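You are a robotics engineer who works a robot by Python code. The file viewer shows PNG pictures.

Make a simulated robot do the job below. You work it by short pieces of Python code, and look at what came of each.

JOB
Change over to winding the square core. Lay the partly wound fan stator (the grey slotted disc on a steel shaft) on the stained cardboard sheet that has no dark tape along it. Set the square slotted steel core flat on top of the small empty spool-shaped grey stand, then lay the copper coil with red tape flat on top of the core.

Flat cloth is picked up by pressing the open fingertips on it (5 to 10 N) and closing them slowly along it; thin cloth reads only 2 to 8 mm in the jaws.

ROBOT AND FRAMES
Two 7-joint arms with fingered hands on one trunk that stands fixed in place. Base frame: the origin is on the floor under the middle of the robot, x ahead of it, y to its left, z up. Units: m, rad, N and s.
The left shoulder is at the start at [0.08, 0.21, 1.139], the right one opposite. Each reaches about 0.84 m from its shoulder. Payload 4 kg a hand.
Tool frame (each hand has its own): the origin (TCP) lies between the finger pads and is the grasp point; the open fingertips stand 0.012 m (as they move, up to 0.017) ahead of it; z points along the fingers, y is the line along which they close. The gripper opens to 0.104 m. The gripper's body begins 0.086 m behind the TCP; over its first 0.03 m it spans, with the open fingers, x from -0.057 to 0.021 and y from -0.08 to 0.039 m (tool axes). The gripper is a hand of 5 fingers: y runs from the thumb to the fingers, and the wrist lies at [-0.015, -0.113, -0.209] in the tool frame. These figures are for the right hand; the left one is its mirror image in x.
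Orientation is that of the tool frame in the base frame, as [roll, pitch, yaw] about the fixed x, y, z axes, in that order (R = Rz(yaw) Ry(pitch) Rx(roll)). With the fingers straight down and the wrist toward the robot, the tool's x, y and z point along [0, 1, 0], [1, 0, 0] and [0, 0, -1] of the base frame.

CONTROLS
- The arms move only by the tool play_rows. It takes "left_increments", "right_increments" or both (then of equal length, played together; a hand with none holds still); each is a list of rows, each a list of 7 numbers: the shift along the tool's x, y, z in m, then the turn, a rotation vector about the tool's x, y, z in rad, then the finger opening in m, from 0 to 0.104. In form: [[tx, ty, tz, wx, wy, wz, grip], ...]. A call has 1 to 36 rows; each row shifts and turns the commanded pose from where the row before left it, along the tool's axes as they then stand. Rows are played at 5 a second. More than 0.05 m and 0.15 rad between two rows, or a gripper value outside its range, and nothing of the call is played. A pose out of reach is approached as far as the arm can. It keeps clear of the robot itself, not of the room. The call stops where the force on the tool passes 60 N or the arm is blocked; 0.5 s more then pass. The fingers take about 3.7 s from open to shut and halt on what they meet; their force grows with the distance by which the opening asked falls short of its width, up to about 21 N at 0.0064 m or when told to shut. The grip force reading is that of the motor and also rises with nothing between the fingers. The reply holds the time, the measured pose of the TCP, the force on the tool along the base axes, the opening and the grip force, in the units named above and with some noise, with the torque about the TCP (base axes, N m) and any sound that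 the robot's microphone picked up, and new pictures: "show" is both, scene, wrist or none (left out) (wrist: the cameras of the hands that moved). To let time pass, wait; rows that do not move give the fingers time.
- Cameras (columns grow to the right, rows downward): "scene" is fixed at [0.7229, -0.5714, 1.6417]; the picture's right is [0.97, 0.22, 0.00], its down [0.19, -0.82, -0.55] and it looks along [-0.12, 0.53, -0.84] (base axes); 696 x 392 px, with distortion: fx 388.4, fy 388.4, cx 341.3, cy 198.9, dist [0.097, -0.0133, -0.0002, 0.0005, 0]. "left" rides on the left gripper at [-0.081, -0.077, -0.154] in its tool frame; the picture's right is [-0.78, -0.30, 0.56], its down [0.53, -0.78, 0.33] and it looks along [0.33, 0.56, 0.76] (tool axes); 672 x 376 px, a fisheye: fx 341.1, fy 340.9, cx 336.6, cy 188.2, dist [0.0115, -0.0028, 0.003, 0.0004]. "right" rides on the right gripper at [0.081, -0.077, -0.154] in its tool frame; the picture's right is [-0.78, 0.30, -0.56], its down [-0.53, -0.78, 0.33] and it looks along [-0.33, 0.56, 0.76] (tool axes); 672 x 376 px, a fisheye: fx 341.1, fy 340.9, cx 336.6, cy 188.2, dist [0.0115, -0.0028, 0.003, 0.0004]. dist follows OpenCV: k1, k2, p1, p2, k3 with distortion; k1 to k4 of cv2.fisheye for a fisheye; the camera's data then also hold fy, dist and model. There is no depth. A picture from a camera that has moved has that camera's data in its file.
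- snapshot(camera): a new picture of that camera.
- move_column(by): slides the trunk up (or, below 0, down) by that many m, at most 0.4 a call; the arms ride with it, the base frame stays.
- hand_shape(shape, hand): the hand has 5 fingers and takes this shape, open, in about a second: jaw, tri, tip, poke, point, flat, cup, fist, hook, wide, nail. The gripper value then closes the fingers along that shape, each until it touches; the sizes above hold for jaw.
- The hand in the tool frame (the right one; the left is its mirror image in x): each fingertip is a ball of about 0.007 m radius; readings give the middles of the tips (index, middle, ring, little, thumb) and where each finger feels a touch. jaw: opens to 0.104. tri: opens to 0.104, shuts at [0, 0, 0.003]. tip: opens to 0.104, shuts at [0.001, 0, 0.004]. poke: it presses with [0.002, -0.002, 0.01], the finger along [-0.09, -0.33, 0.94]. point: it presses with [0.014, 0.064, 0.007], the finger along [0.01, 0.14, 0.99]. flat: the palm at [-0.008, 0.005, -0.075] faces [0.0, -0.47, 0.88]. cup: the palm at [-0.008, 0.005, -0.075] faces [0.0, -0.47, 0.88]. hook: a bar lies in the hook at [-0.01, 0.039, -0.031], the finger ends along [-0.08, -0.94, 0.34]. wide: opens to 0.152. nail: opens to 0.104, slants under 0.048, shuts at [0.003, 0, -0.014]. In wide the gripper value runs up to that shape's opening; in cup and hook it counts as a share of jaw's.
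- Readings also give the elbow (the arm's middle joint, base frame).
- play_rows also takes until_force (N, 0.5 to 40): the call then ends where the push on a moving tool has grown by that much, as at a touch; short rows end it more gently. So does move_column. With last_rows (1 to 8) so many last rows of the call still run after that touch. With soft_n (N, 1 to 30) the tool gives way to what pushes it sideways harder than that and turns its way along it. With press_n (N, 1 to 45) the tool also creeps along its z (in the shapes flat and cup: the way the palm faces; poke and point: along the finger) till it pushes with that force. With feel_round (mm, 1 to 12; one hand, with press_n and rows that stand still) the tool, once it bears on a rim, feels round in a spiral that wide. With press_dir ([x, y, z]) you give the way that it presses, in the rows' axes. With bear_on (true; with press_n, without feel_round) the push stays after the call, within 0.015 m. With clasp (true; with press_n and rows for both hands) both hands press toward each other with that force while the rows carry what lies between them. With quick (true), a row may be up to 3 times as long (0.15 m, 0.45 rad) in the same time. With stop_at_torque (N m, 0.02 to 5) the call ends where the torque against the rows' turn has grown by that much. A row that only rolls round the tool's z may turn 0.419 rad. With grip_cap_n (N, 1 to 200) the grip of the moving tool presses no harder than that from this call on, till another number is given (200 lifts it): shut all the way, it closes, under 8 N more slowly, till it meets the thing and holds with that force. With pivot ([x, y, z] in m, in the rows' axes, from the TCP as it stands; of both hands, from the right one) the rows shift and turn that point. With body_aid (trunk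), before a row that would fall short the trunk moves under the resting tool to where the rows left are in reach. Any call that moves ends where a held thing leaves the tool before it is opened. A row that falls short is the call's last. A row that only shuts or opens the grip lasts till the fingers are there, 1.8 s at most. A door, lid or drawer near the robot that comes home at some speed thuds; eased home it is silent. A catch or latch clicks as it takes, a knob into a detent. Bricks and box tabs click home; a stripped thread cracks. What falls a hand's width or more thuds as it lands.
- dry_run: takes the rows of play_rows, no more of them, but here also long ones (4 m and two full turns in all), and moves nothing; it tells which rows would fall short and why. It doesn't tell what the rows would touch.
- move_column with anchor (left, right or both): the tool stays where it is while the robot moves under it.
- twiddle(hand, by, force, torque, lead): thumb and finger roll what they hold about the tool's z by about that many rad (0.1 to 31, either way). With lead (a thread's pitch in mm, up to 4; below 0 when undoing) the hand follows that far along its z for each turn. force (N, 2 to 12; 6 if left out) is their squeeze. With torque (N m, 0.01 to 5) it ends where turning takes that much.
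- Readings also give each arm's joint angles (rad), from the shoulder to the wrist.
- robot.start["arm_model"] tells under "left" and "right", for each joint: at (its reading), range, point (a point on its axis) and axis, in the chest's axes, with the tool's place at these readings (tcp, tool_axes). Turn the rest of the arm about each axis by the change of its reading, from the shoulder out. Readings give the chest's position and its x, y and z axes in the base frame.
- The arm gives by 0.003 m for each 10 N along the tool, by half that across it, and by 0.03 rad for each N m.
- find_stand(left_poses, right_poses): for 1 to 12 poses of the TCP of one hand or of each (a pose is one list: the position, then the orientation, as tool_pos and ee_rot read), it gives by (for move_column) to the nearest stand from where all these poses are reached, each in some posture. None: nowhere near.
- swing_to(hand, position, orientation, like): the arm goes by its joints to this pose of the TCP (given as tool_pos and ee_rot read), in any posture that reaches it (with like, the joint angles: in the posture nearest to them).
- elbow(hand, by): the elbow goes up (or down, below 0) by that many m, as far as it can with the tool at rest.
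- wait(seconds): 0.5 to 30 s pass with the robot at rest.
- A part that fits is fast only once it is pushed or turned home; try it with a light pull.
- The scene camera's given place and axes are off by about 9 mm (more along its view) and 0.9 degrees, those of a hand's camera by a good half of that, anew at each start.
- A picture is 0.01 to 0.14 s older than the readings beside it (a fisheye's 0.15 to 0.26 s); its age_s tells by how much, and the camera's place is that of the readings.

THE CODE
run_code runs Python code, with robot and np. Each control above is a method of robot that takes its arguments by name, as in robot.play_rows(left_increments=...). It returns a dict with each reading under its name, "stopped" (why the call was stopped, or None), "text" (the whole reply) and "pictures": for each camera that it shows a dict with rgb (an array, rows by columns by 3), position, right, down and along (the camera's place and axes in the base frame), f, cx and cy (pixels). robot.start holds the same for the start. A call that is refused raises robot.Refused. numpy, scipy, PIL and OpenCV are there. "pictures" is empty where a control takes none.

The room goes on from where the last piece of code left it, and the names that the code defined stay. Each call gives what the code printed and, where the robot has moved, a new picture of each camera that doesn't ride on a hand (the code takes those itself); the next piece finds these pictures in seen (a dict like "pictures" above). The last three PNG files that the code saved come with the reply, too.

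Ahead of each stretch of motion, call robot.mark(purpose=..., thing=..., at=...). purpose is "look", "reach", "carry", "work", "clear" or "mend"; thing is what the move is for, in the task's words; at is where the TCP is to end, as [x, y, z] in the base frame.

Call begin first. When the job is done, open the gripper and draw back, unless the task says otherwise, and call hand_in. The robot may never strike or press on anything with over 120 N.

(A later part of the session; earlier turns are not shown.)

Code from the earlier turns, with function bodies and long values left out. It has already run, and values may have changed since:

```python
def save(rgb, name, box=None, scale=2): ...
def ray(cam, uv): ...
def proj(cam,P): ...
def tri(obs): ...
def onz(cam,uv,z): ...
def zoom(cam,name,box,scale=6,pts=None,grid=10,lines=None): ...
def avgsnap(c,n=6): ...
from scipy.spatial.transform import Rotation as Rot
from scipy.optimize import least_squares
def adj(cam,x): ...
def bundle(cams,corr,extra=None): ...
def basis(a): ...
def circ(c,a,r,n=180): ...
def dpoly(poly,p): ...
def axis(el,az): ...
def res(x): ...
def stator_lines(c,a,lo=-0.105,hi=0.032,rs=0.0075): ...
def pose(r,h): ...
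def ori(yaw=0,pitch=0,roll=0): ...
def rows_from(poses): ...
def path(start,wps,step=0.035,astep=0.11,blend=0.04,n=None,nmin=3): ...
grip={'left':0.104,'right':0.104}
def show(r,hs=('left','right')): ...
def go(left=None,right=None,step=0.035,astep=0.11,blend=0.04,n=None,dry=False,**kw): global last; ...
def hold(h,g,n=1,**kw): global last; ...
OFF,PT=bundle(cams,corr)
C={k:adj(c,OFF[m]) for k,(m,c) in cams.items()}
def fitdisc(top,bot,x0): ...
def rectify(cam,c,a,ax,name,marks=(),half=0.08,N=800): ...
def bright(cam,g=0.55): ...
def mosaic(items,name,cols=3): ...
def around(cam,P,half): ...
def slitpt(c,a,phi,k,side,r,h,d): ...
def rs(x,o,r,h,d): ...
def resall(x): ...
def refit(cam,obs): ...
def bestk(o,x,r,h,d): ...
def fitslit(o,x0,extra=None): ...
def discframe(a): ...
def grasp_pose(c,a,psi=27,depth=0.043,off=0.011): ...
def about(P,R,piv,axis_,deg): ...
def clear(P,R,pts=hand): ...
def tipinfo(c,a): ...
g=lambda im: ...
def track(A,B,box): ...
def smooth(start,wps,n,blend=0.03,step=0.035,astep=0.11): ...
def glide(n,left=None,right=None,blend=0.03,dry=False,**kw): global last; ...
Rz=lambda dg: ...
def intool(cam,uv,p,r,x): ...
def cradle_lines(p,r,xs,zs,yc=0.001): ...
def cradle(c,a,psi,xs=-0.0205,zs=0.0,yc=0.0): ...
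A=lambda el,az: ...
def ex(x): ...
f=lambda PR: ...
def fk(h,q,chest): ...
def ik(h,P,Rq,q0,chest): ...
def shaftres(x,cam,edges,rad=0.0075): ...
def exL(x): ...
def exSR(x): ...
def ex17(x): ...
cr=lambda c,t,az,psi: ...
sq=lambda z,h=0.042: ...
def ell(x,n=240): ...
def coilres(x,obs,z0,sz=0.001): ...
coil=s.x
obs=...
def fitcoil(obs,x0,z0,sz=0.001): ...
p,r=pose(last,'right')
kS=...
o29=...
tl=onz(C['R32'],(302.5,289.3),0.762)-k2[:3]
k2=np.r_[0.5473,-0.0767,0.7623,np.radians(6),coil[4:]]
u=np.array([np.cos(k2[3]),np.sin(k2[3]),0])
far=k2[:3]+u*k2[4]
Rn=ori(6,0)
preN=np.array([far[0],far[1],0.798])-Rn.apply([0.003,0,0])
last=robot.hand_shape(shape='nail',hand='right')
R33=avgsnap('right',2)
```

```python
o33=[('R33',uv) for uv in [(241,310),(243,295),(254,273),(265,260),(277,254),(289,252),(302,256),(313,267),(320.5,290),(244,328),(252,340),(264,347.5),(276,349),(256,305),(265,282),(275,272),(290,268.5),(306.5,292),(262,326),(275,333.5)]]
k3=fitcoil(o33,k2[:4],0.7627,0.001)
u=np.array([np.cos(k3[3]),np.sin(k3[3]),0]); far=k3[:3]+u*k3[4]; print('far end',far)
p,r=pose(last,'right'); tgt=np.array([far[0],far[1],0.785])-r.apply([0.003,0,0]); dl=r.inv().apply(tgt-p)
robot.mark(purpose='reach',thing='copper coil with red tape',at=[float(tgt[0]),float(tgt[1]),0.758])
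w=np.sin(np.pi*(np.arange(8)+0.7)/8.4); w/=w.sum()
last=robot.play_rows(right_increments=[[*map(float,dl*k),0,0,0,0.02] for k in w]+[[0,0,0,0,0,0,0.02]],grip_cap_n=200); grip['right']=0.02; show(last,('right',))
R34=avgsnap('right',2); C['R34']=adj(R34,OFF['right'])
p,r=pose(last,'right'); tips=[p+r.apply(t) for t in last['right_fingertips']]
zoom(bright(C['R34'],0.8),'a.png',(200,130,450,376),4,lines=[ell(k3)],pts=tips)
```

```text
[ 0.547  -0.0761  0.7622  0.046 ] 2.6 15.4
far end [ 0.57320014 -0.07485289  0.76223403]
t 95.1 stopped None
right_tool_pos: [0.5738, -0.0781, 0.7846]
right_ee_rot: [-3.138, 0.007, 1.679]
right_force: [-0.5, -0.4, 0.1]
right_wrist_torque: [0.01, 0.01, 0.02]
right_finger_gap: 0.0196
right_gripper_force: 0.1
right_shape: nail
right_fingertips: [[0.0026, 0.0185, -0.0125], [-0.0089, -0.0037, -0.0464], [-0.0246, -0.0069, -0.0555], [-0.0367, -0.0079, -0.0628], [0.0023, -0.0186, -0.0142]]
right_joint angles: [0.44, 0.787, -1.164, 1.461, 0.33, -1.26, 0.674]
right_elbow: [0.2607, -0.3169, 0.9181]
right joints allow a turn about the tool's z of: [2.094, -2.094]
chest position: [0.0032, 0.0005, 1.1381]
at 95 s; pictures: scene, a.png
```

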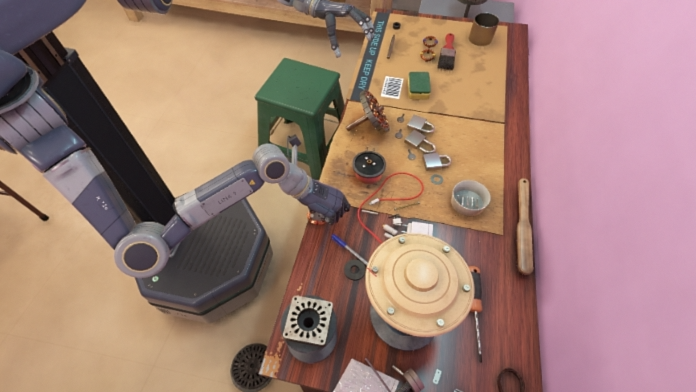

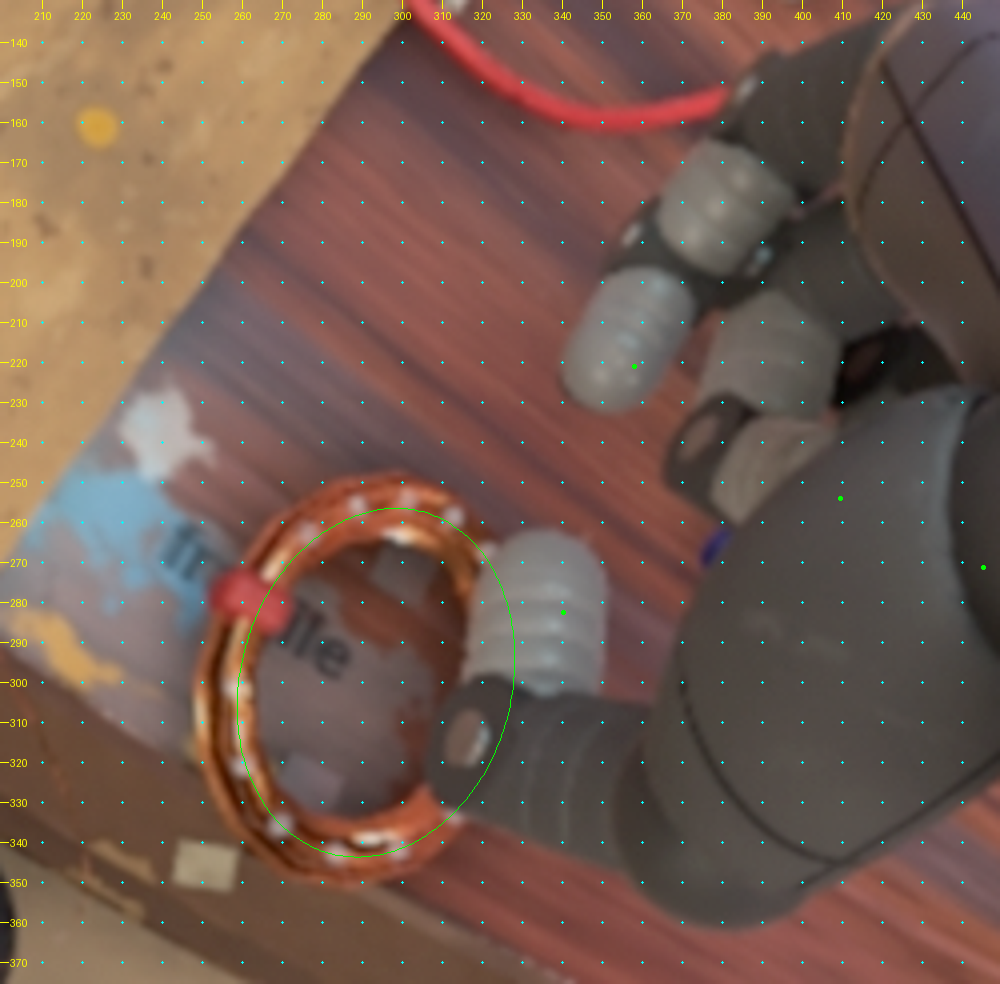

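```python
print('thumb IP',intool(C['R34'],(316,313.5),p,r,0.011),'idx DIP',intool(C['R34'],(357.5,189),p,r,0.011))
print('thumb IP outer',intool(C['R34'],(306,322),p,r,0.008),intool(C['R34'],(313,333),p,r,0.006))
print('thumb end',intool(C['R34'],(336,262),p,r,0.003),'index end',intool(C['R34'],(349,232),p,r,0.003))
print('far end in tool',r.inv().apply(far-p).round(4),'near end',r.inv().apply(k3[:3]-u*k3[4]-p).round(4))
```

```text
thumb IP [ 0.011  -0.039  -0.0175] idx DIP [ 0.011   0.0339 -0.0155]
thumb IP outer [ 0.008  -0.0418 -0.0052] [ 0.006  -0.0467 -0.0118]
thumb end [ 0.003  -0.0055 -0.0044] index end [ 0.003   0.0126 -0.0073]
far end in tool [ 0.0034 -0.0002  0.0223] near end [ 0.0067 -0.0525  0.0225]
at 95 s; pictures: none, as the robot has not moved
```

```python
Rn=ori(3,0); GN=np.array([far[0],far[1],0.752])+Rn.apply([-0.0026,0.0012,0])
robot.mark(purpose='reach',thing='copper coil with red tape',at=[float(GN[0]),float(GN[1]),0.756])
glide(8,right=[(GN+[0,0,0.02],Rn,0.0168),(GN,Rn,0.0168)],blend=0.005,until_force=2.5)
R35=avgsnap('right',2); C['R35']=adj(R35,OFF['right'])
p,r=pose(last,'right'); tips=[p+r.apply(t) for t in last['right_fingertips']]
zoom(bright(C['R35'],0.8),'a.png',(230,150,430,376),5,lines=[ell(k3)],pts=tips)
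```

```text
t 97.2 stopped stopped in row 7 (right hand): the force on the tool changed by as much as was asked; the commanded pose now lies on the row's line, as far along as the tool got
right_tool_pos: [0.5756, -0.0773, 0.7619]
right_ee_rot: [3.14, -0.003, 1.619]
right_force: [0.0, -0.3, 1.0]
right_wrist_torque: [0.01, 0.02, -0.02]
right_finger_gap: 0.016
right_gripper_force: 0.0
right_shape: nail
right_fingertips: [[0.0028, 0.0156, -0.0128], [-0.0089, -0.0037, -0.0464], [-0.0246, -0.0069, -0.0555], [-0.0349, -0.0078, -0.0619], [0.0029, -0.0157, -0.0152]]
right_touch: [-, -, -, -, [0.0067, -0.0115, -0.0078]]
right_joint angles: [0.422, 0.744, -1.164, 1.417, 0.262, -1.223, 0.737]
right_elbow: [0.2532, -0.3058, 0.91]
right joints allow a turn about the tool's z of: [1.92, -2.094]
chest position: [0.0031, 0.0006, 1.1381]
stopped in row 7 (right hand): the force on the tool changed by as much as was asked; the commanded pose now lies on the row's line, as far along as the tool got
at 97 s; pictures: scene, a.png
```

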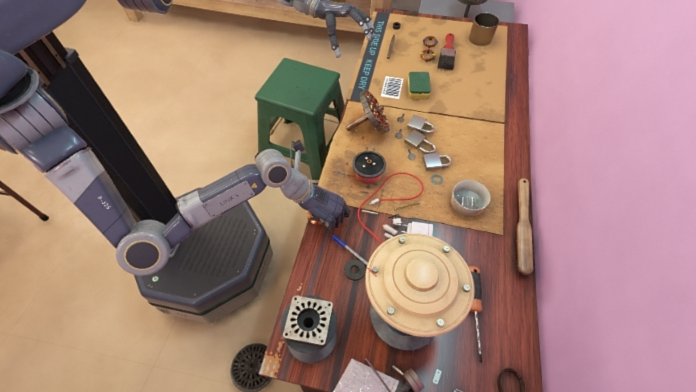

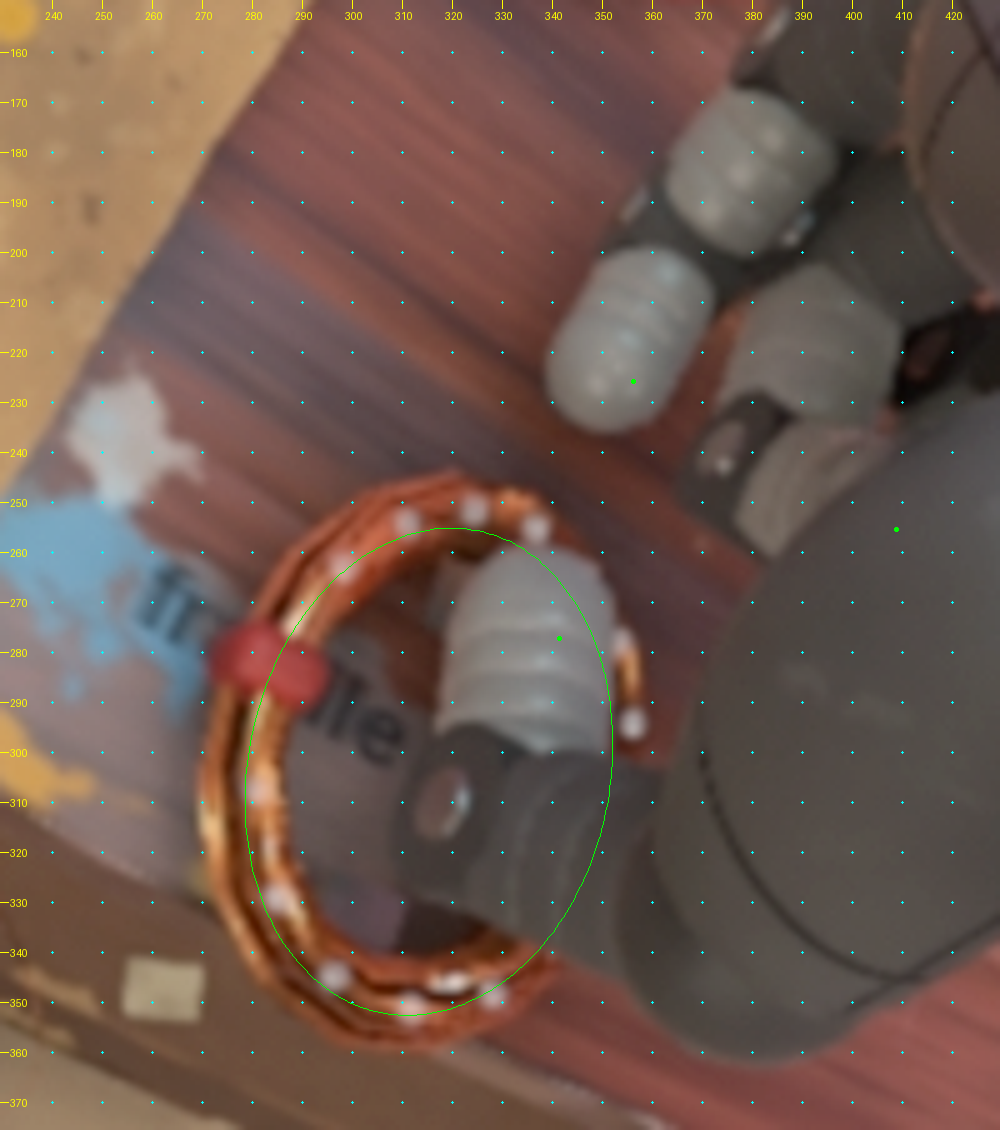

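```python
o35=[('R35',uv) for uv in [(269,312),(271,295),(287,261),(297,252),(307,246),(321,243.3),(335,247.5),(358.5,288),(273,333),(283,348),(297,357),(312,360),(326,357),(288,310),(297,277),(306,267),(318,262),(294,331),(309,339.5)]]
k4=fitcoil(o35,k3[:4],0.764,0.003)
u=np.array([np.cos(k4[3]),np.sin(k4[3]),0])
print('far',r.inv().apply(k4[:3]+u*k4[4]-p).round(4),'near',r.inv().apply(k4[:3]-u*k4[4]-p).round(4))
print('thumb IP',intool(C['R35'],(317.5,310.5),p,r,0.011),'thumb end',intool(C['R35'],(338,258.5),p,r,0.003),'index end',intool(C['R35'],(347,236),p,r,0.003))
# the first grip: where was the bundle relative to the touches?
p30=np.array([0.5591,-0.0599,0.7723]); r30=Rot.from_euler('xyz',[-3.141,-0.002,1.153])
o30=[('R30',uv) for uv in [(298.5,274),(299,262),(308,237),(317,227),(326,221.5),(345,220),(366,238),(372,254),(301,293),(315,272),(319,247),(329,238),(340,235),(352,243),(360.5,262),(318,288)]]
k30=fitcoil(o30,[0.553,-0.066,0.765,-0.4],0.765,0.003); print(r30.inv().apply(k30[:3]-p30).round(4))
for t in [[0.0054,0.0232,0.0045],[-0.0095,0.0276,0.005],[-0.0258,0.0211,0.0019],[-0.0019,-0.0306,0.0029],[0.0065,0.0259,0.0042],[-0.0105,0.0331,0.0046],[-0.0274,0.0257,-0.0003],[0.0006,-0.0348,0.003]]:
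    E=r30.inv().apply(ell(k30)-p30); i=np.linalg.norm(E-t,axis=1).argmin(); print((t-E[i]).round(4))
```

```text
[ 0.5473 -0.0747  0.7647  0.0378] 2.2 8.6
far [ 0.0037 -0.002  -0.0028] near [ 0.0043 -0.0544 -0.0029]
thumb IP [ 0.011  -0.0372 -0.0185] thumb end [ 0.003  -0.0033 -0.0057] index end [ 0.003   0.0106 -0.007 ]
[ 0.5503 -0.0659  0.7661 -0.1519] -8.7 3.8
[-0.0091 -0.0056  0.0062]
[ 0.003   0.0055 -0.0017]
[-0.0007  0.0075 -0.0012]
[-0.0057  0.0061 -0.0043]
[ 0.0005 -0.0015 -0.0033]
[ 0.0046  0.0079 -0.002 ]
[-0.0017  0.013  -0.0016]
[-0.0078  0.0103 -0.0065]
[ 0.003  -0.0057 -0.0032]
at 97 s; pictures: none, as the robot has not moved
```

```python
robot.mark(purpose='reach',thing='copper coil with red tape',at=[0.5726,-0.0773,0.756])
last=robot.play_rows(right_increments=[[0,-0.0015,0,0,0,0,0.0168]]*2+[[0,0,0,0,0,0,0.0168]]*4,press_n=3); show(last,('right',))
R36=avgsnap('right',2); C['R36']=adj(R36,OFF['right'])
p,r=pose(last,'right'); tips=[p+r.apply(t) for t in last['right_fingertips']]
zoom(bright(C['R36'],0.8),'a.png',(230,150,430,376),5,lines=[ell(k4)],pts=tips)
```

```text
t 98.7 stopped None
right_tool_pos: [0.5723, -0.0757, 0.7553]
right_ee_rot: [3.14, -0.003, 1.619]
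right_force: [-0.7, 0.4, -0.1]
right_mean force: [-0.02, 0.09, -0.09]
right_wrist_torque: [0.01, 0.01, 0.0]
right_finger_gap: 0.017
right_gripper_force: 0.1
right_shape: nail
right_fingertips: [[0.0028, 0.0156, -0.0128], [-0.0089, -0.0037, -0.0464], [-0.0246, -0.0069, -0.0555], [-0.0349, -0.0078, -0.0619], [0.0021, -0.0172, -0.0142]]
right_joint angles: [0.428, 0.728, -1.171, 1.417, 0.246, -1.213, 0.74]
right_elbow: [0.2498, -0.3094, 0.9086]
right joints allow a turn about the tool's z of: [1.92, -2.094]
chest position: [0.0031, 0.0005, 1.1381]
at 99 s; pictures: scene, a.png
```

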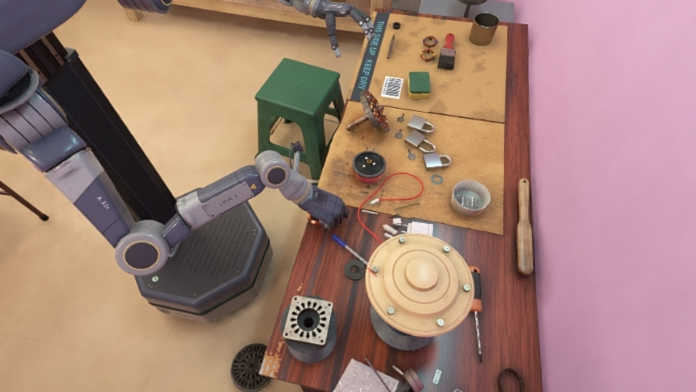

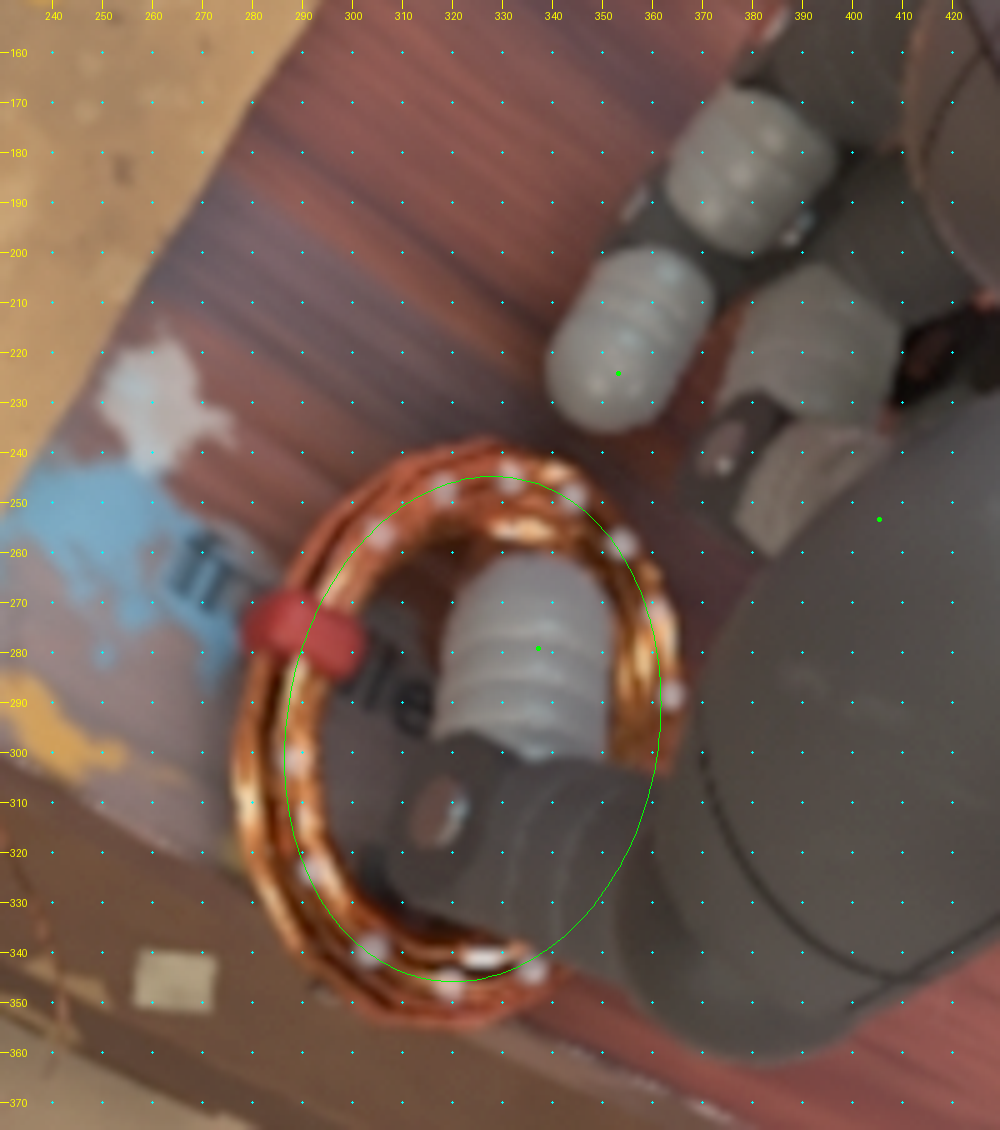

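```python
last=robot.play_rows(right_increments=[[0,0,0,0,0,0,0.0168]]*3,press_n=3); show(last,('right',))
if last['right_force'][2]>1.5:
    hold('right',0.0,3,press_n=3,grip_cap_n=5)
R37=avgsnap('right',2); C['R37']=adj(R37,OFF['right'])
p,r=pose(last,'right'); tips=[p+r.apply(t) for t in last['right_fingertips']]
zoom(bright(C['R37'],0.8),'a.png',(230,150,430,376),5,lines=[ell(k4)],pts=tips)
```

```text
t 99.5 stopped None
right_tool_pos: [0.5746, -0.0757, 0.7536]
right_ee_rot: [-3.142, -0.004, 1.622]
right_force: [-0.3, 0.2, 1.5]
right_mean force: [0.25, 0.13, 0.63]
right_wrist_torque: [0.02, -0.01, -0.01]
right_finger_gap: 0.0171
right_gripper_force: 0.1
right_shape: nail
right_fingertips: [[0.0033, 0.0162, -0.0136], [-0.0089, -0.0037, -0.0464], [-0.0246, -0.0069, -0.0555], [-0.0349, -0.0078, -0.0619], [0.0021, -0.0172, -0.0142]]
right_touch: [[0.0066, 0.0108, -0.0057], -, -, -, [-0.001, -0.012, -0.0076]]
right_joint angles: [0.426, 0.723, -1.173, 1.41, 0.243, -1.203, 0.74]
right_elbow: [0.2483, -0.3046, 0.906]
right joints allow a turn about the tool's z of: [1.92, -2.094]
chest position: [0.003, 0.0005, 1.1382]
at 100 s; pictures: scene, a.png
```

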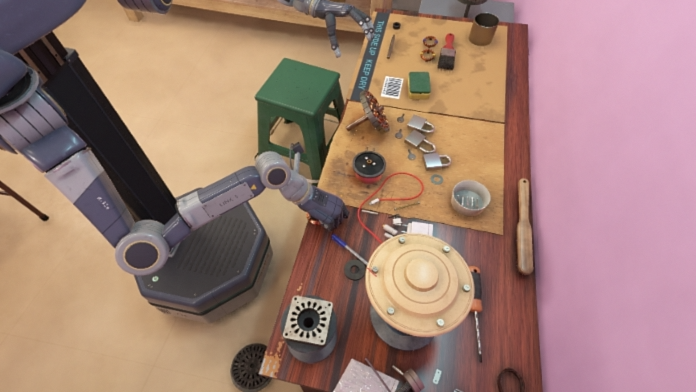

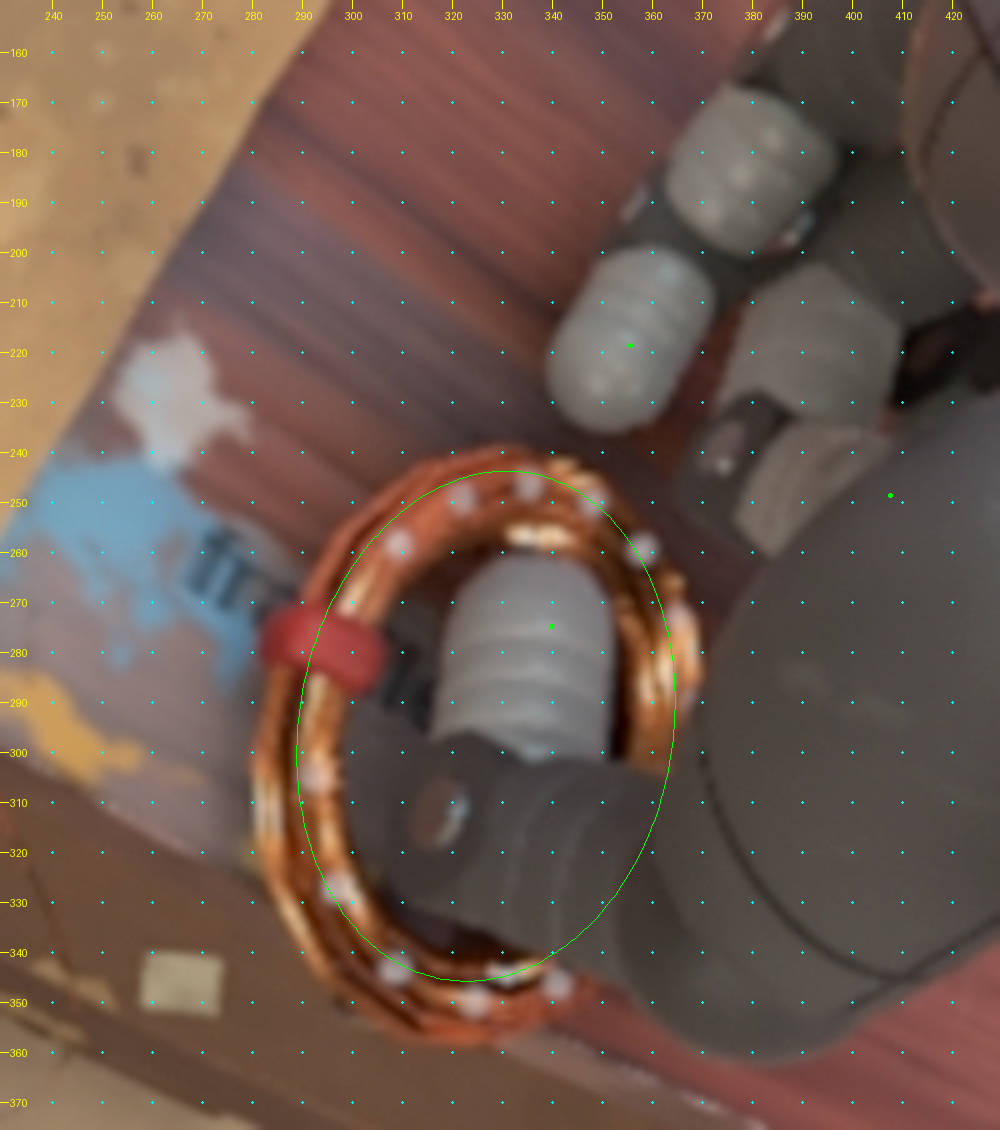

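```python
last=robot.play_rows(right_increments=[[0,0,0,0,0,0,0.0168]]+[[0,0,0,0,0,0,0.0]]*3,press_n=3,grip_cap_n=5); grip['right']=0.0; show(last,('right',))
R38=avgsnap('right',2); C['R38']=adj(R38,OFF['right'])
zoom(bright(C['R38'],0.8),'a.png',(230,150,430,376),5)
```

```text
t 101.2 stopped None
right_tool_pos: [0.572, -0.0769, 0.7527]
right_ee_rot: [3.138, -0.002, 1.619]
right_force: [0.3, -1.5, 3.8]
right_mean force: [0.08, -0.62, 2.92]
right_wrist_torque: [0.04, -0.05, -0.01]
right_finger_gap: 0.0093
right_gripper_force: 5.1
right_shape: nail
right_fingertips: [[0.0047, 0.0107, -0.0141], [-0.0095, -0.004, -0.055], [-0.0243, -0.0073, -0.0626], [-0.036, -0.0068, -0.0678], [0.0034, -0.0129, -0.0157]]
right_touch: [[0.0018, 0.0083, -0.0086], -, -, -, [0.0033, -0.0081, -0.0115]]
right_joint angles: [0.428, 0.719, -1.173, 1.41, 0.239, -1.201, 0.74]
right_elbow: [0.2437, -0.3092, 0.9055]
right joints allow a turn about the tool's z of: [1.92, -2.094]
chest position: [0.0032, 0.0001, 1.1381]
at 101 s; pictures: scene, a.png
```

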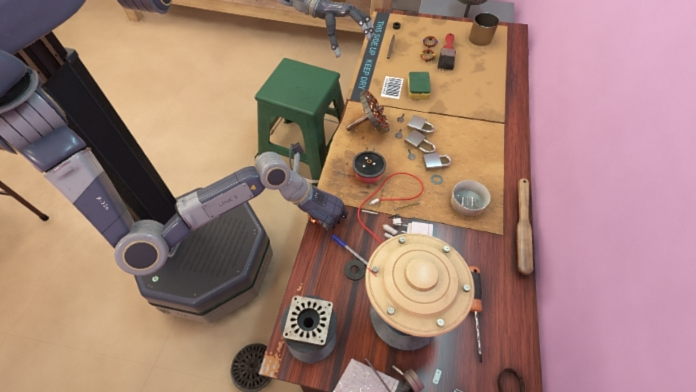

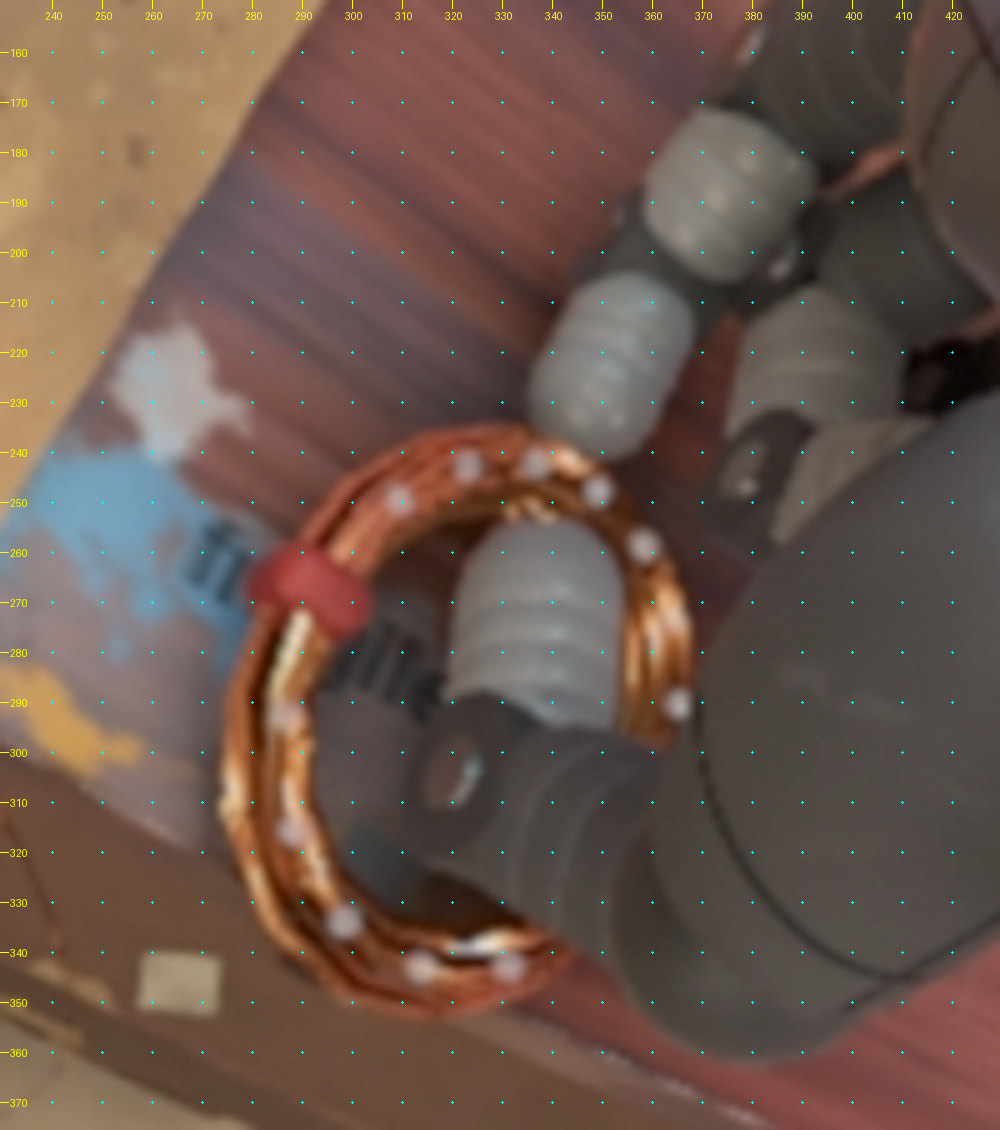

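```python
p,r=pose(last,'right'); print(p,r.as_euler('xyz'),grip)
print(last['text'])
R39=avgsnap('right',3); C['R39']=adj(R39,OFF['right'])
save(R39['rgb'],'r39.png',(200,120,460,376),3)
S39=avgsnap('scene',3); save(S39['rgb'],'s39.png',(0,0,696,392),2)
```

```text
[ 0.572  -0.0769  0.7527] [ 3.138e+00 -2.000e-03  1.619e+00] {'left': 0.085, 'right': 0.0}
time_s: 101.2
left_tool_pos: [0.5386, 0.3685, 0.9582]
left_ee_rot: [2.493, 0.568, 1.441]
left_force: [0.1, 0.2, -0.1]
left_mean force: [0.0, -0.08, 0.04]
left_wrist_torque: [-0.04, -0.01, -0.03]
left_finger_gap: 0.0862
left_gripper_force: 0.0
left_shape: jaw
left_fingertips: [[-0.0057, 0.0482, 0.0037], [0.0105, 0.049, 0.0038], [0.0283, 0.0499, -0.0004], [0.0431, 0.0517, -0.0159], [0.0006, -0.05, 0.003]]
left_joint angles: [1.621, 1.484, -1.873, 1.681, 0.148, 0.194, 1.833]
left_elbow: [0.0471, 0.5064, 1.1157]
right_tool_pos: [0.572, -0.0769, 0.7527]
right_ee_rot: [3.138, -0.002, 1.619]
right_force: [0.3, -1.5, 3.8]
right_mean force: [0.08, -0.62, 2.92]
right_wrist_torque: [0.04, -0.05, -0.01]
right_finger_gap: 0.0093
right_gripper_force: 5.1
right_shape: nail
right_fingertips: [[0.0047, 0.0107, -0.0141], [-0.0095, -0.004, -0.055], [-0.0243, -0.0073, -0.0626], [-0.036, -0.0068, -0.0678], [0.0034, -0.0129, -0.0157]]
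right_touch: [[0.0018, 0.0083, -0.0086], -, -, -, [0.0033, -0.0081, -0.0115]]
right_joint angles: [0.428, 0.719, -1.173, 1.41, 0.239, -1.201, 0.74]
right_elbow: [0.2437, -0.3092, 0.9055]
right joints allow a turn about the tool's z of: [1.92, -2.094]
trunk travel left (down, up): [-0.513, 0.327]
chest position: [0.0032, 0.0001, 1.1381]
chest axes: [[1.0, -0.0001, -0.0017], [0.0001, 1.0, -0.001], [0.0017, 0.001, 1.0]]
at 101 s; pictures: r39.png, s39.png
```

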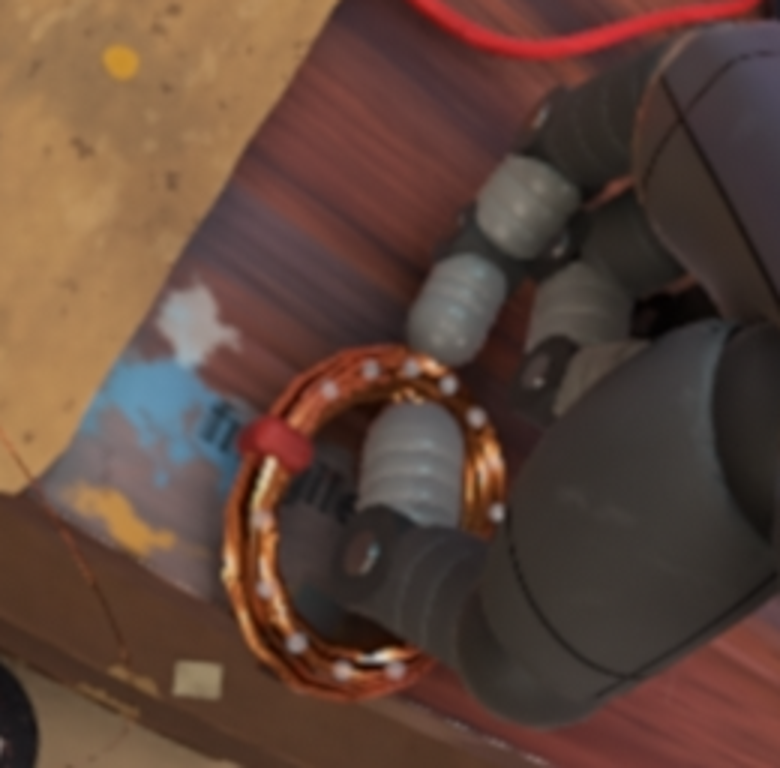

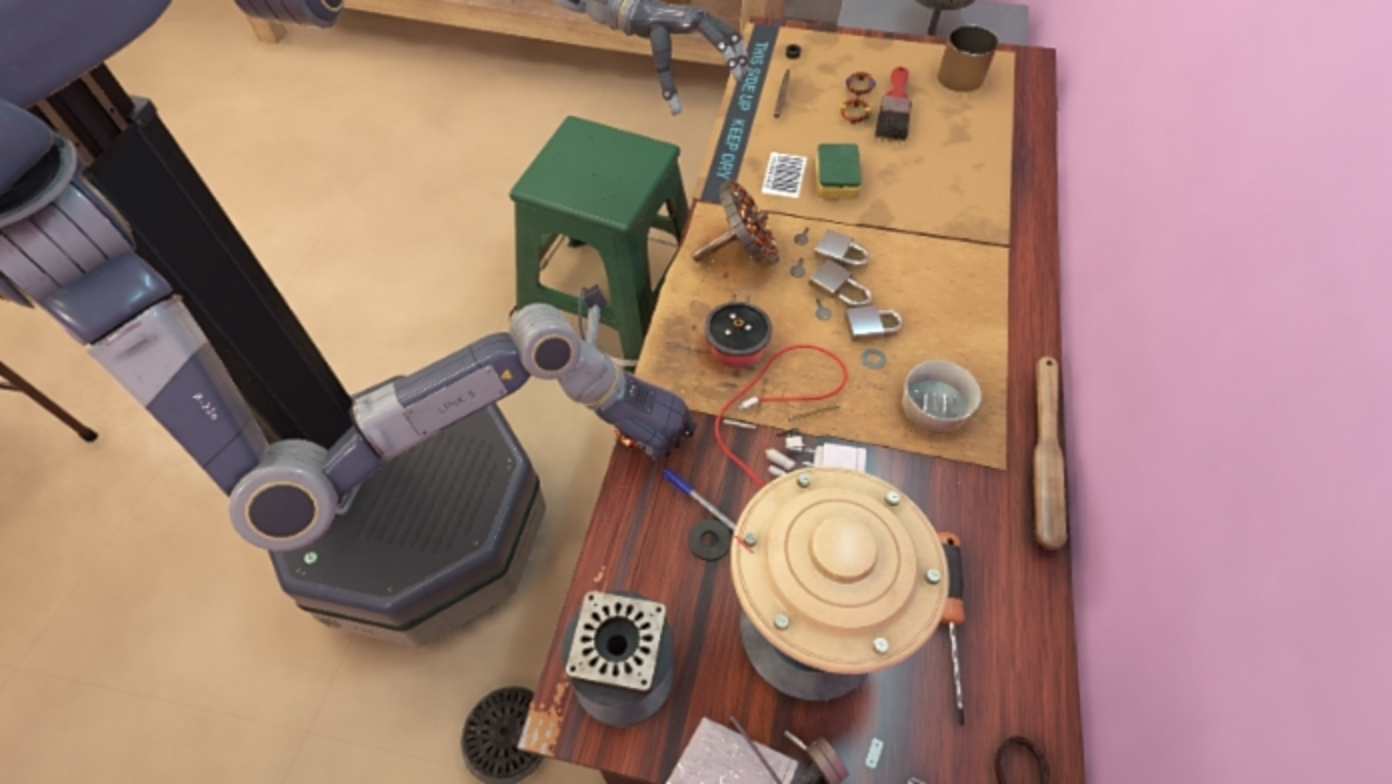

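```python
robot.mark(purpose='carry',thing='copper coil with red tape',at=[0.639,-0.371,0.875])
p,r=pose(last,'right')
glide(5,right=[(p+[0,0,0.012],r,0.0),(p+[0.005,-0.002,0.028],r,0.0)],blend=0.006)
R40=avgsnap('right',3); C['R40']=adj(R40,OFF['right'])
save(R40['rgb'],'r40.png',(200,120,460,376),3)
print(last['right_touch'],last['right_fingertips'])
```

```text
t 102.6 stopped None
right_tool_pos: [0.5788, -0.0783, 0.7805]
right_ee_rot: [-3.14, -0.003, 1.62]
right_force: [-0.7, -0.6, -0.1]
right_wrist_torque: [0.01, -0.04, -0.03]
right_finger_gap: 0.0087
right_gripper_force: 5.0
right_shape: nail
right_fingertips: [[0.0047, 0.0107, -0.0141], [-0.0083, -0.0038, -0.0575], [-0.0255, -0.0053, -0.0641], [-0.0373, -0.0057, -0.0692], [0.0034, -0.0129, -0.0157]]
right_touch: [[0.0006, 0.0055, -0.0106], -, -, -, [0.0032, -0.0077, -0.0134]]
right_joint angles: [0.414, 0.766, -1.134, 1.436, 0.281, -1.264, 0.721]
right_elbow: [0.2599, -0.3067, 0.9152]
right joints allow a turn about the tool's z of: [1.92, -2.094]
chest position: [0.0036, 0.0018, 1.1375]
[[0.0006, 0.0055, -0.0106], None, None, None, [0.0032, -0.0077, -0.0134]] [[0.0047, 0.0107, -0.0141], [-0.0083, -0.0038, -0.0575], [-0.0255, -0.0053, -0.0641], [-0.0373, -0.0057, -0.0692], [0.0034, -0.0129, -0.0157]]
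at 103 s; pictures: scene, r40.png
```

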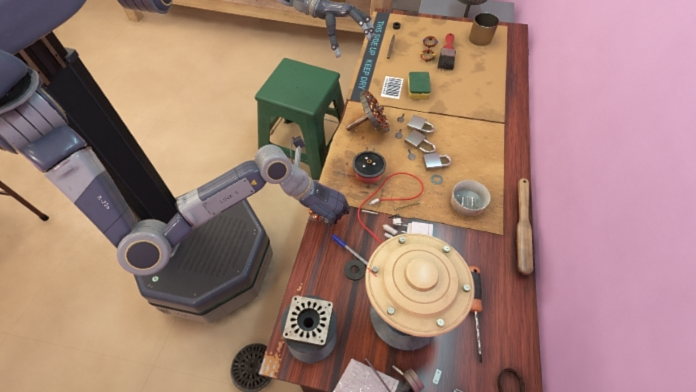

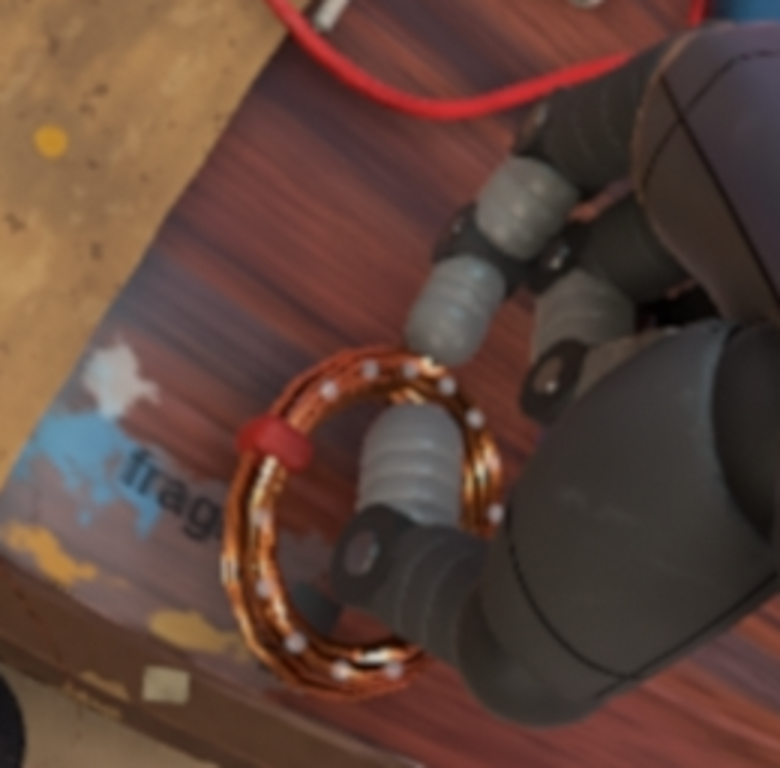

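```python
Rr=ori(3,0)
W=[(np.array([0.592,-0.10,0.84]),Rr,0.0),(np.array([0.605,-0.24,0.915]),Rr,0.0),(np.array([0.633,-0.362,0.913]),Rr,0.0),(np.array([0.639,-0.371,0.893]),Rr,0.0)]
glide(20,right=W,dry=True)
glide(20,right=W)
R41=avgsnap('right',3); C['R41']=adj(R41,OFF['right'])
save(R41['rgb'],'r41.png',(200,120,460,376),3)
S41=avgsnap('scene',3); C['S41']=adj(S41,OFF['scene']); save(S41['rgb'],'s41.png',(250,250,380,380),6)
```

```text
{'right_increments': (np.float64(0.029), np.float64(0.001))} every row is in reach
right fingertips at the last pose, as now bent (base frame): [[0.648, -0.367, 0.905], [0.635, -0.381, 0.948], [0.632, -0.397, 0.955], [0.633, -0.409, 0.96], [0.624, -0.37, 0.907]]
t 107.1 stopped None
right_tool_pos: [0.6372, -0.3714, 0.8909]
right_ee_rot: [3.141, -0.004, 1.621]
right_force: [-0.7, 0.1, 0.1]
right_wrist_torque: [-0.01, 0.0, 0.02]
right_finger_gap: 0.0075
right_gripper_force: 5.1
right_shape: nail
right_fingertips: [[0.003, 0.0104, -0.0133], [-0.0083, -0.0038, -0.0575], [-0.0247, -0.0047, -0.0643], [-0.0373, -0.0057, -0.0692], [0.0035, -0.0129, -0.0155]]
right_touch: [[0.0005, 0.0049, -0.0084], -, -, -, [0.0028, -0.0082, -0.012]]
right_joint angles: [0.82, 1.075, -0.846, 1.164, 0.812, -1.276, -0.044]
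right_elbow: [0.2474, -0.4075, 0.9848]
right joints allow a turn about the tool's z of: [2.094, -1.047]
chest position: [0.0033, 0.0003, 1.138]
at 107 s; pictures: scene, r41.png, s41.png
```

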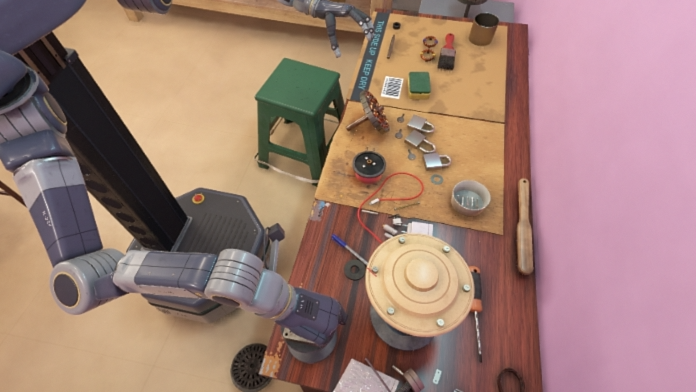

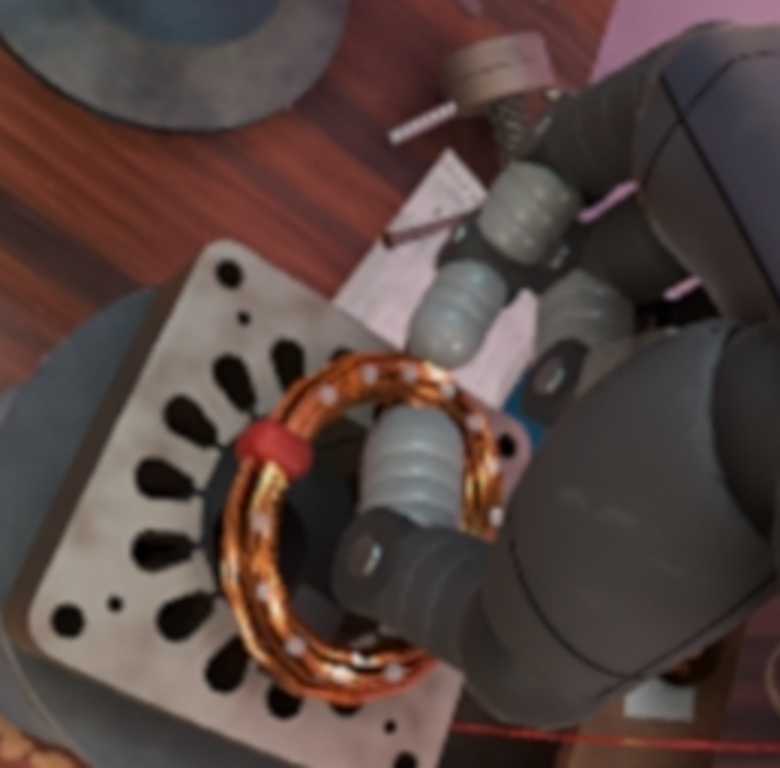

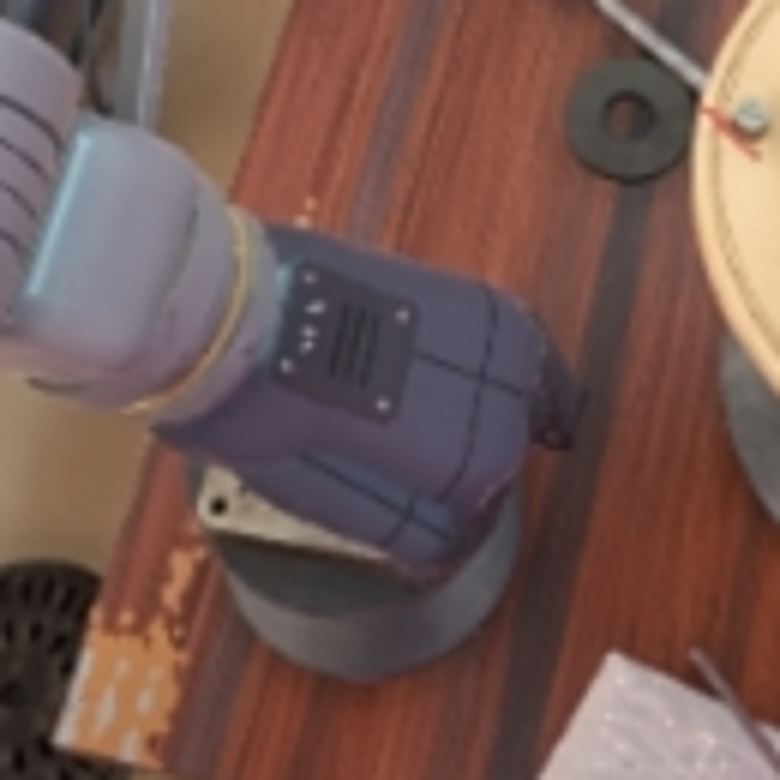

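```python
cam=C['R41']
pts=[(229,273),(67,620),(405,763),(505,443)]
uv=[(200+u/3-0.5+1/6,120+v/3-0.5+1/6) for u,v in pts]
for z in (0.875,0.878,0.881,0.884):
    P=np.array([onz(cam,q,z) for q in uv])
    print(z,P.mean(0).round(4),[np.linalg.norm(P[i]-P[(i+1)%4]).round(4) for i in range(4)])
# scene holes
C['S39']=adj(S39,OFF['scene'])
save(S39['rgb'],'s39c.png',(275,285,345,355),10)
print(coil,k4)
```

```text
0.875 [ 0.613  -0.3705  0.875 ] [np.float64(0.0705), np.float64(0.0702), np.float64(0.0704), np.float64(0.07)]
0.878 [ 0.612  -0.3691  0.878 ] [np.float64(0.0693), np.float64(0.069), np.float64(0.0692), np.float64(0.0688)]
0.881 [ 0.611  -0.3677  0.881 ] [np.float64(0.068), np.float64(0.0677), np.float64(0.0679), np.float64(0.0675)]
0.884 [ 0.61   -0.3664  0.884 ] [np.float64(0.0667), np.float64(0.0665), np.float64(0.0667), np.float64(0.0663)]
[ 0.55904107 -0.0632924   0.76232349 -0.41462537  0.026207    0.02102035
  0.00429154] [ 0.54726485 -0.07469283  0.76471403  0.03779827  0.026207    0.02102035
  0.00429154]
at 107 s; pictures: s39c.png
```

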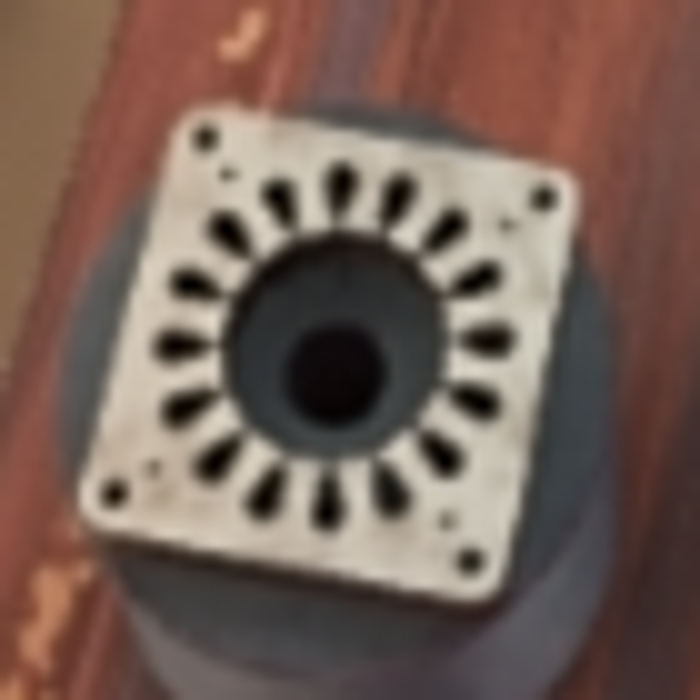

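```python
ps=[(544,197),(205,137),(113,494),(470,561)]
uvs=[(275+u/10-0.5,285+v/10-0.5) for u,v in ps]
P=np.array([onz(C['S39'],q,0.877) for q in uvs]); print(P.mean(0),[np.linalg.norm(P[i]-P[(i+1)%4]).round(4) for i in range(4)])
p,r=pose(last,'right')
sil=[(372,352),(320,368),(280,405),(238,480),(222,545),(227,600),(252,658),(295,692),(345,704),(400,690),(460,378),(492,430),(503,490)]
obs=[('R41',(200+u/3-0.33,120+v/3-0.33)) for u,v in sil]
k5=fitcoil(obs,np.r_[p+r.apply([0.004,-0.026,-0.011]),0.04],p[2]+0.011,0.002)
print(r.inv().apply(k5[:3]-p))
zoom(cam,'z41.png',(200,190,400,376),5,lines=[ell(k5),circ(np.array([0.6118,-0.3688,0.879]),np.array([0,0,1.]),0.022)],grid=0)
```

```text
[ 0.61305422 -0.36857139  0.877     ] [np.float64(0.0689), np.float64(0.0691), np.float64(0.0688), np.float64(0.0692)]
[ 0.61   -0.3689  0.9002 -0.0854] -4.9 6.4
[ 0.00392417 -0.02700492 -0.00930779]
at 107 s; pictures: z41.png
```

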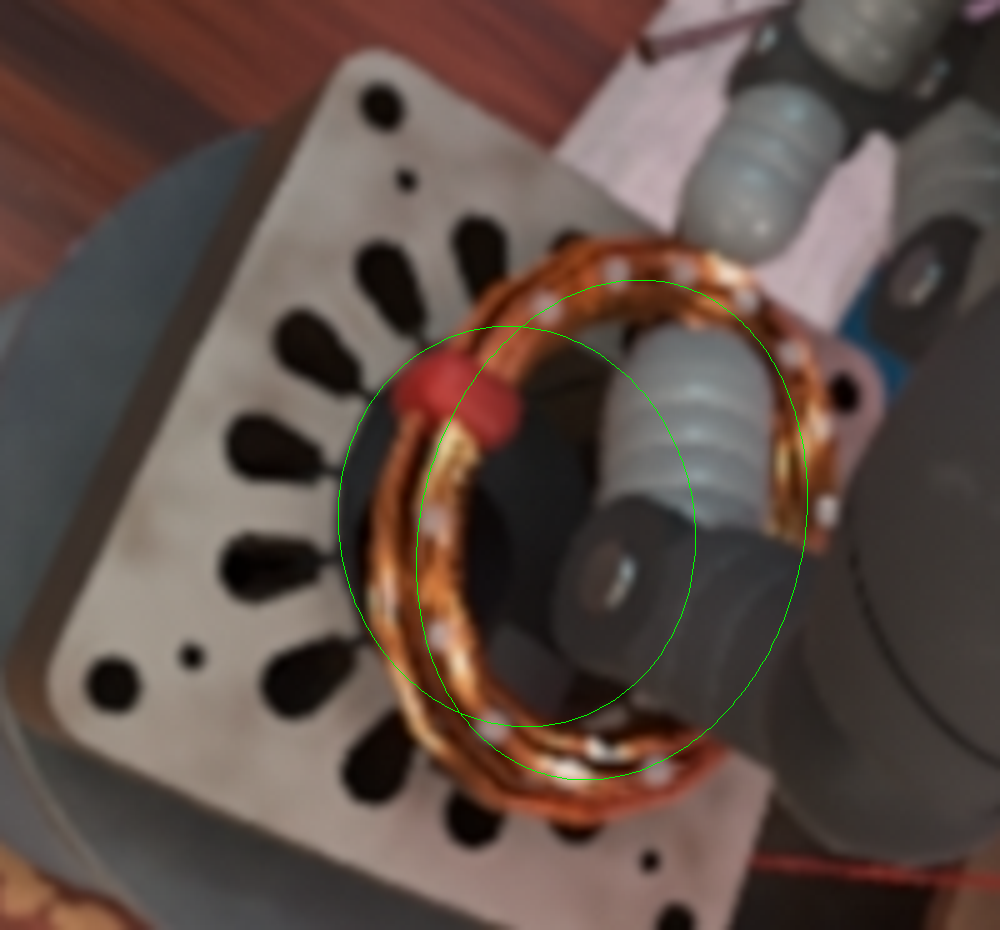

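```python
robot.mark(purpose='carry',thing='copper coil with red tape',at=[0.639,-0.3716,0.872])
p,r=pose(last,'right')
glide(7,right=[(np.array([0.639,-0.3716,0.880]),r,0.0),(np.array([0.639,-0.3716,0.868]),r,0.0)],blend=0.004,until_force=2.0)
R42=avgsnap('right',3); C['R42']=adj(R42,OFF['right'])
save(R42['rgb'],'r42.png',(200,190,400,376),5)
```

```text
t 108.8 stopped stopped in row 6 (right hand): the force on the tool changed by as much as was asked; the commanded pose now lies on the row's line, as far along as the tool got
right_tool_pos: [0.6406, -0.3714, 0.8779]
right_ee_rot: [-3.139, -0.002, 1.619]
right_force: [-0.1, -0.2, -0.7]
right_wrist_torque: [-0.03, 0.0, 0.02]
right_finger_gap: 0.0078
right_gripper_force: 4.5
right_shape: nail
right_fingertips: [[0.003, 0.0104, -0.0133], [-0.0083, -0.0038, -0.0575], [-0.0247, -0.0047, -0.0643], [-0.0373, -0.0057, -0.0692], [0.0035, -0.0129, -0.0155]]
right_touch: [[0.0005, 0.005, -0.0089], -, -, -, [0.0019, -0.0078, -0.0118]]
right_joint angles: [0.812, 1.052, -0.85, 1.14, 0.799, -1.243, -0.058]
right_elbow: [0.2462, -0.4043, 0.9756]
right joints allow a turn about the tool's z of: [2.094, -1.047]
chest position: [0.0033, 0.0003, 1.138]
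stopped in row 6 (right hand): the force on the tool changed by as much as was asked; the commanded pose now lies on the row's line, as far along as the tool got
at 109 s; pictures: scene, r42.png
```

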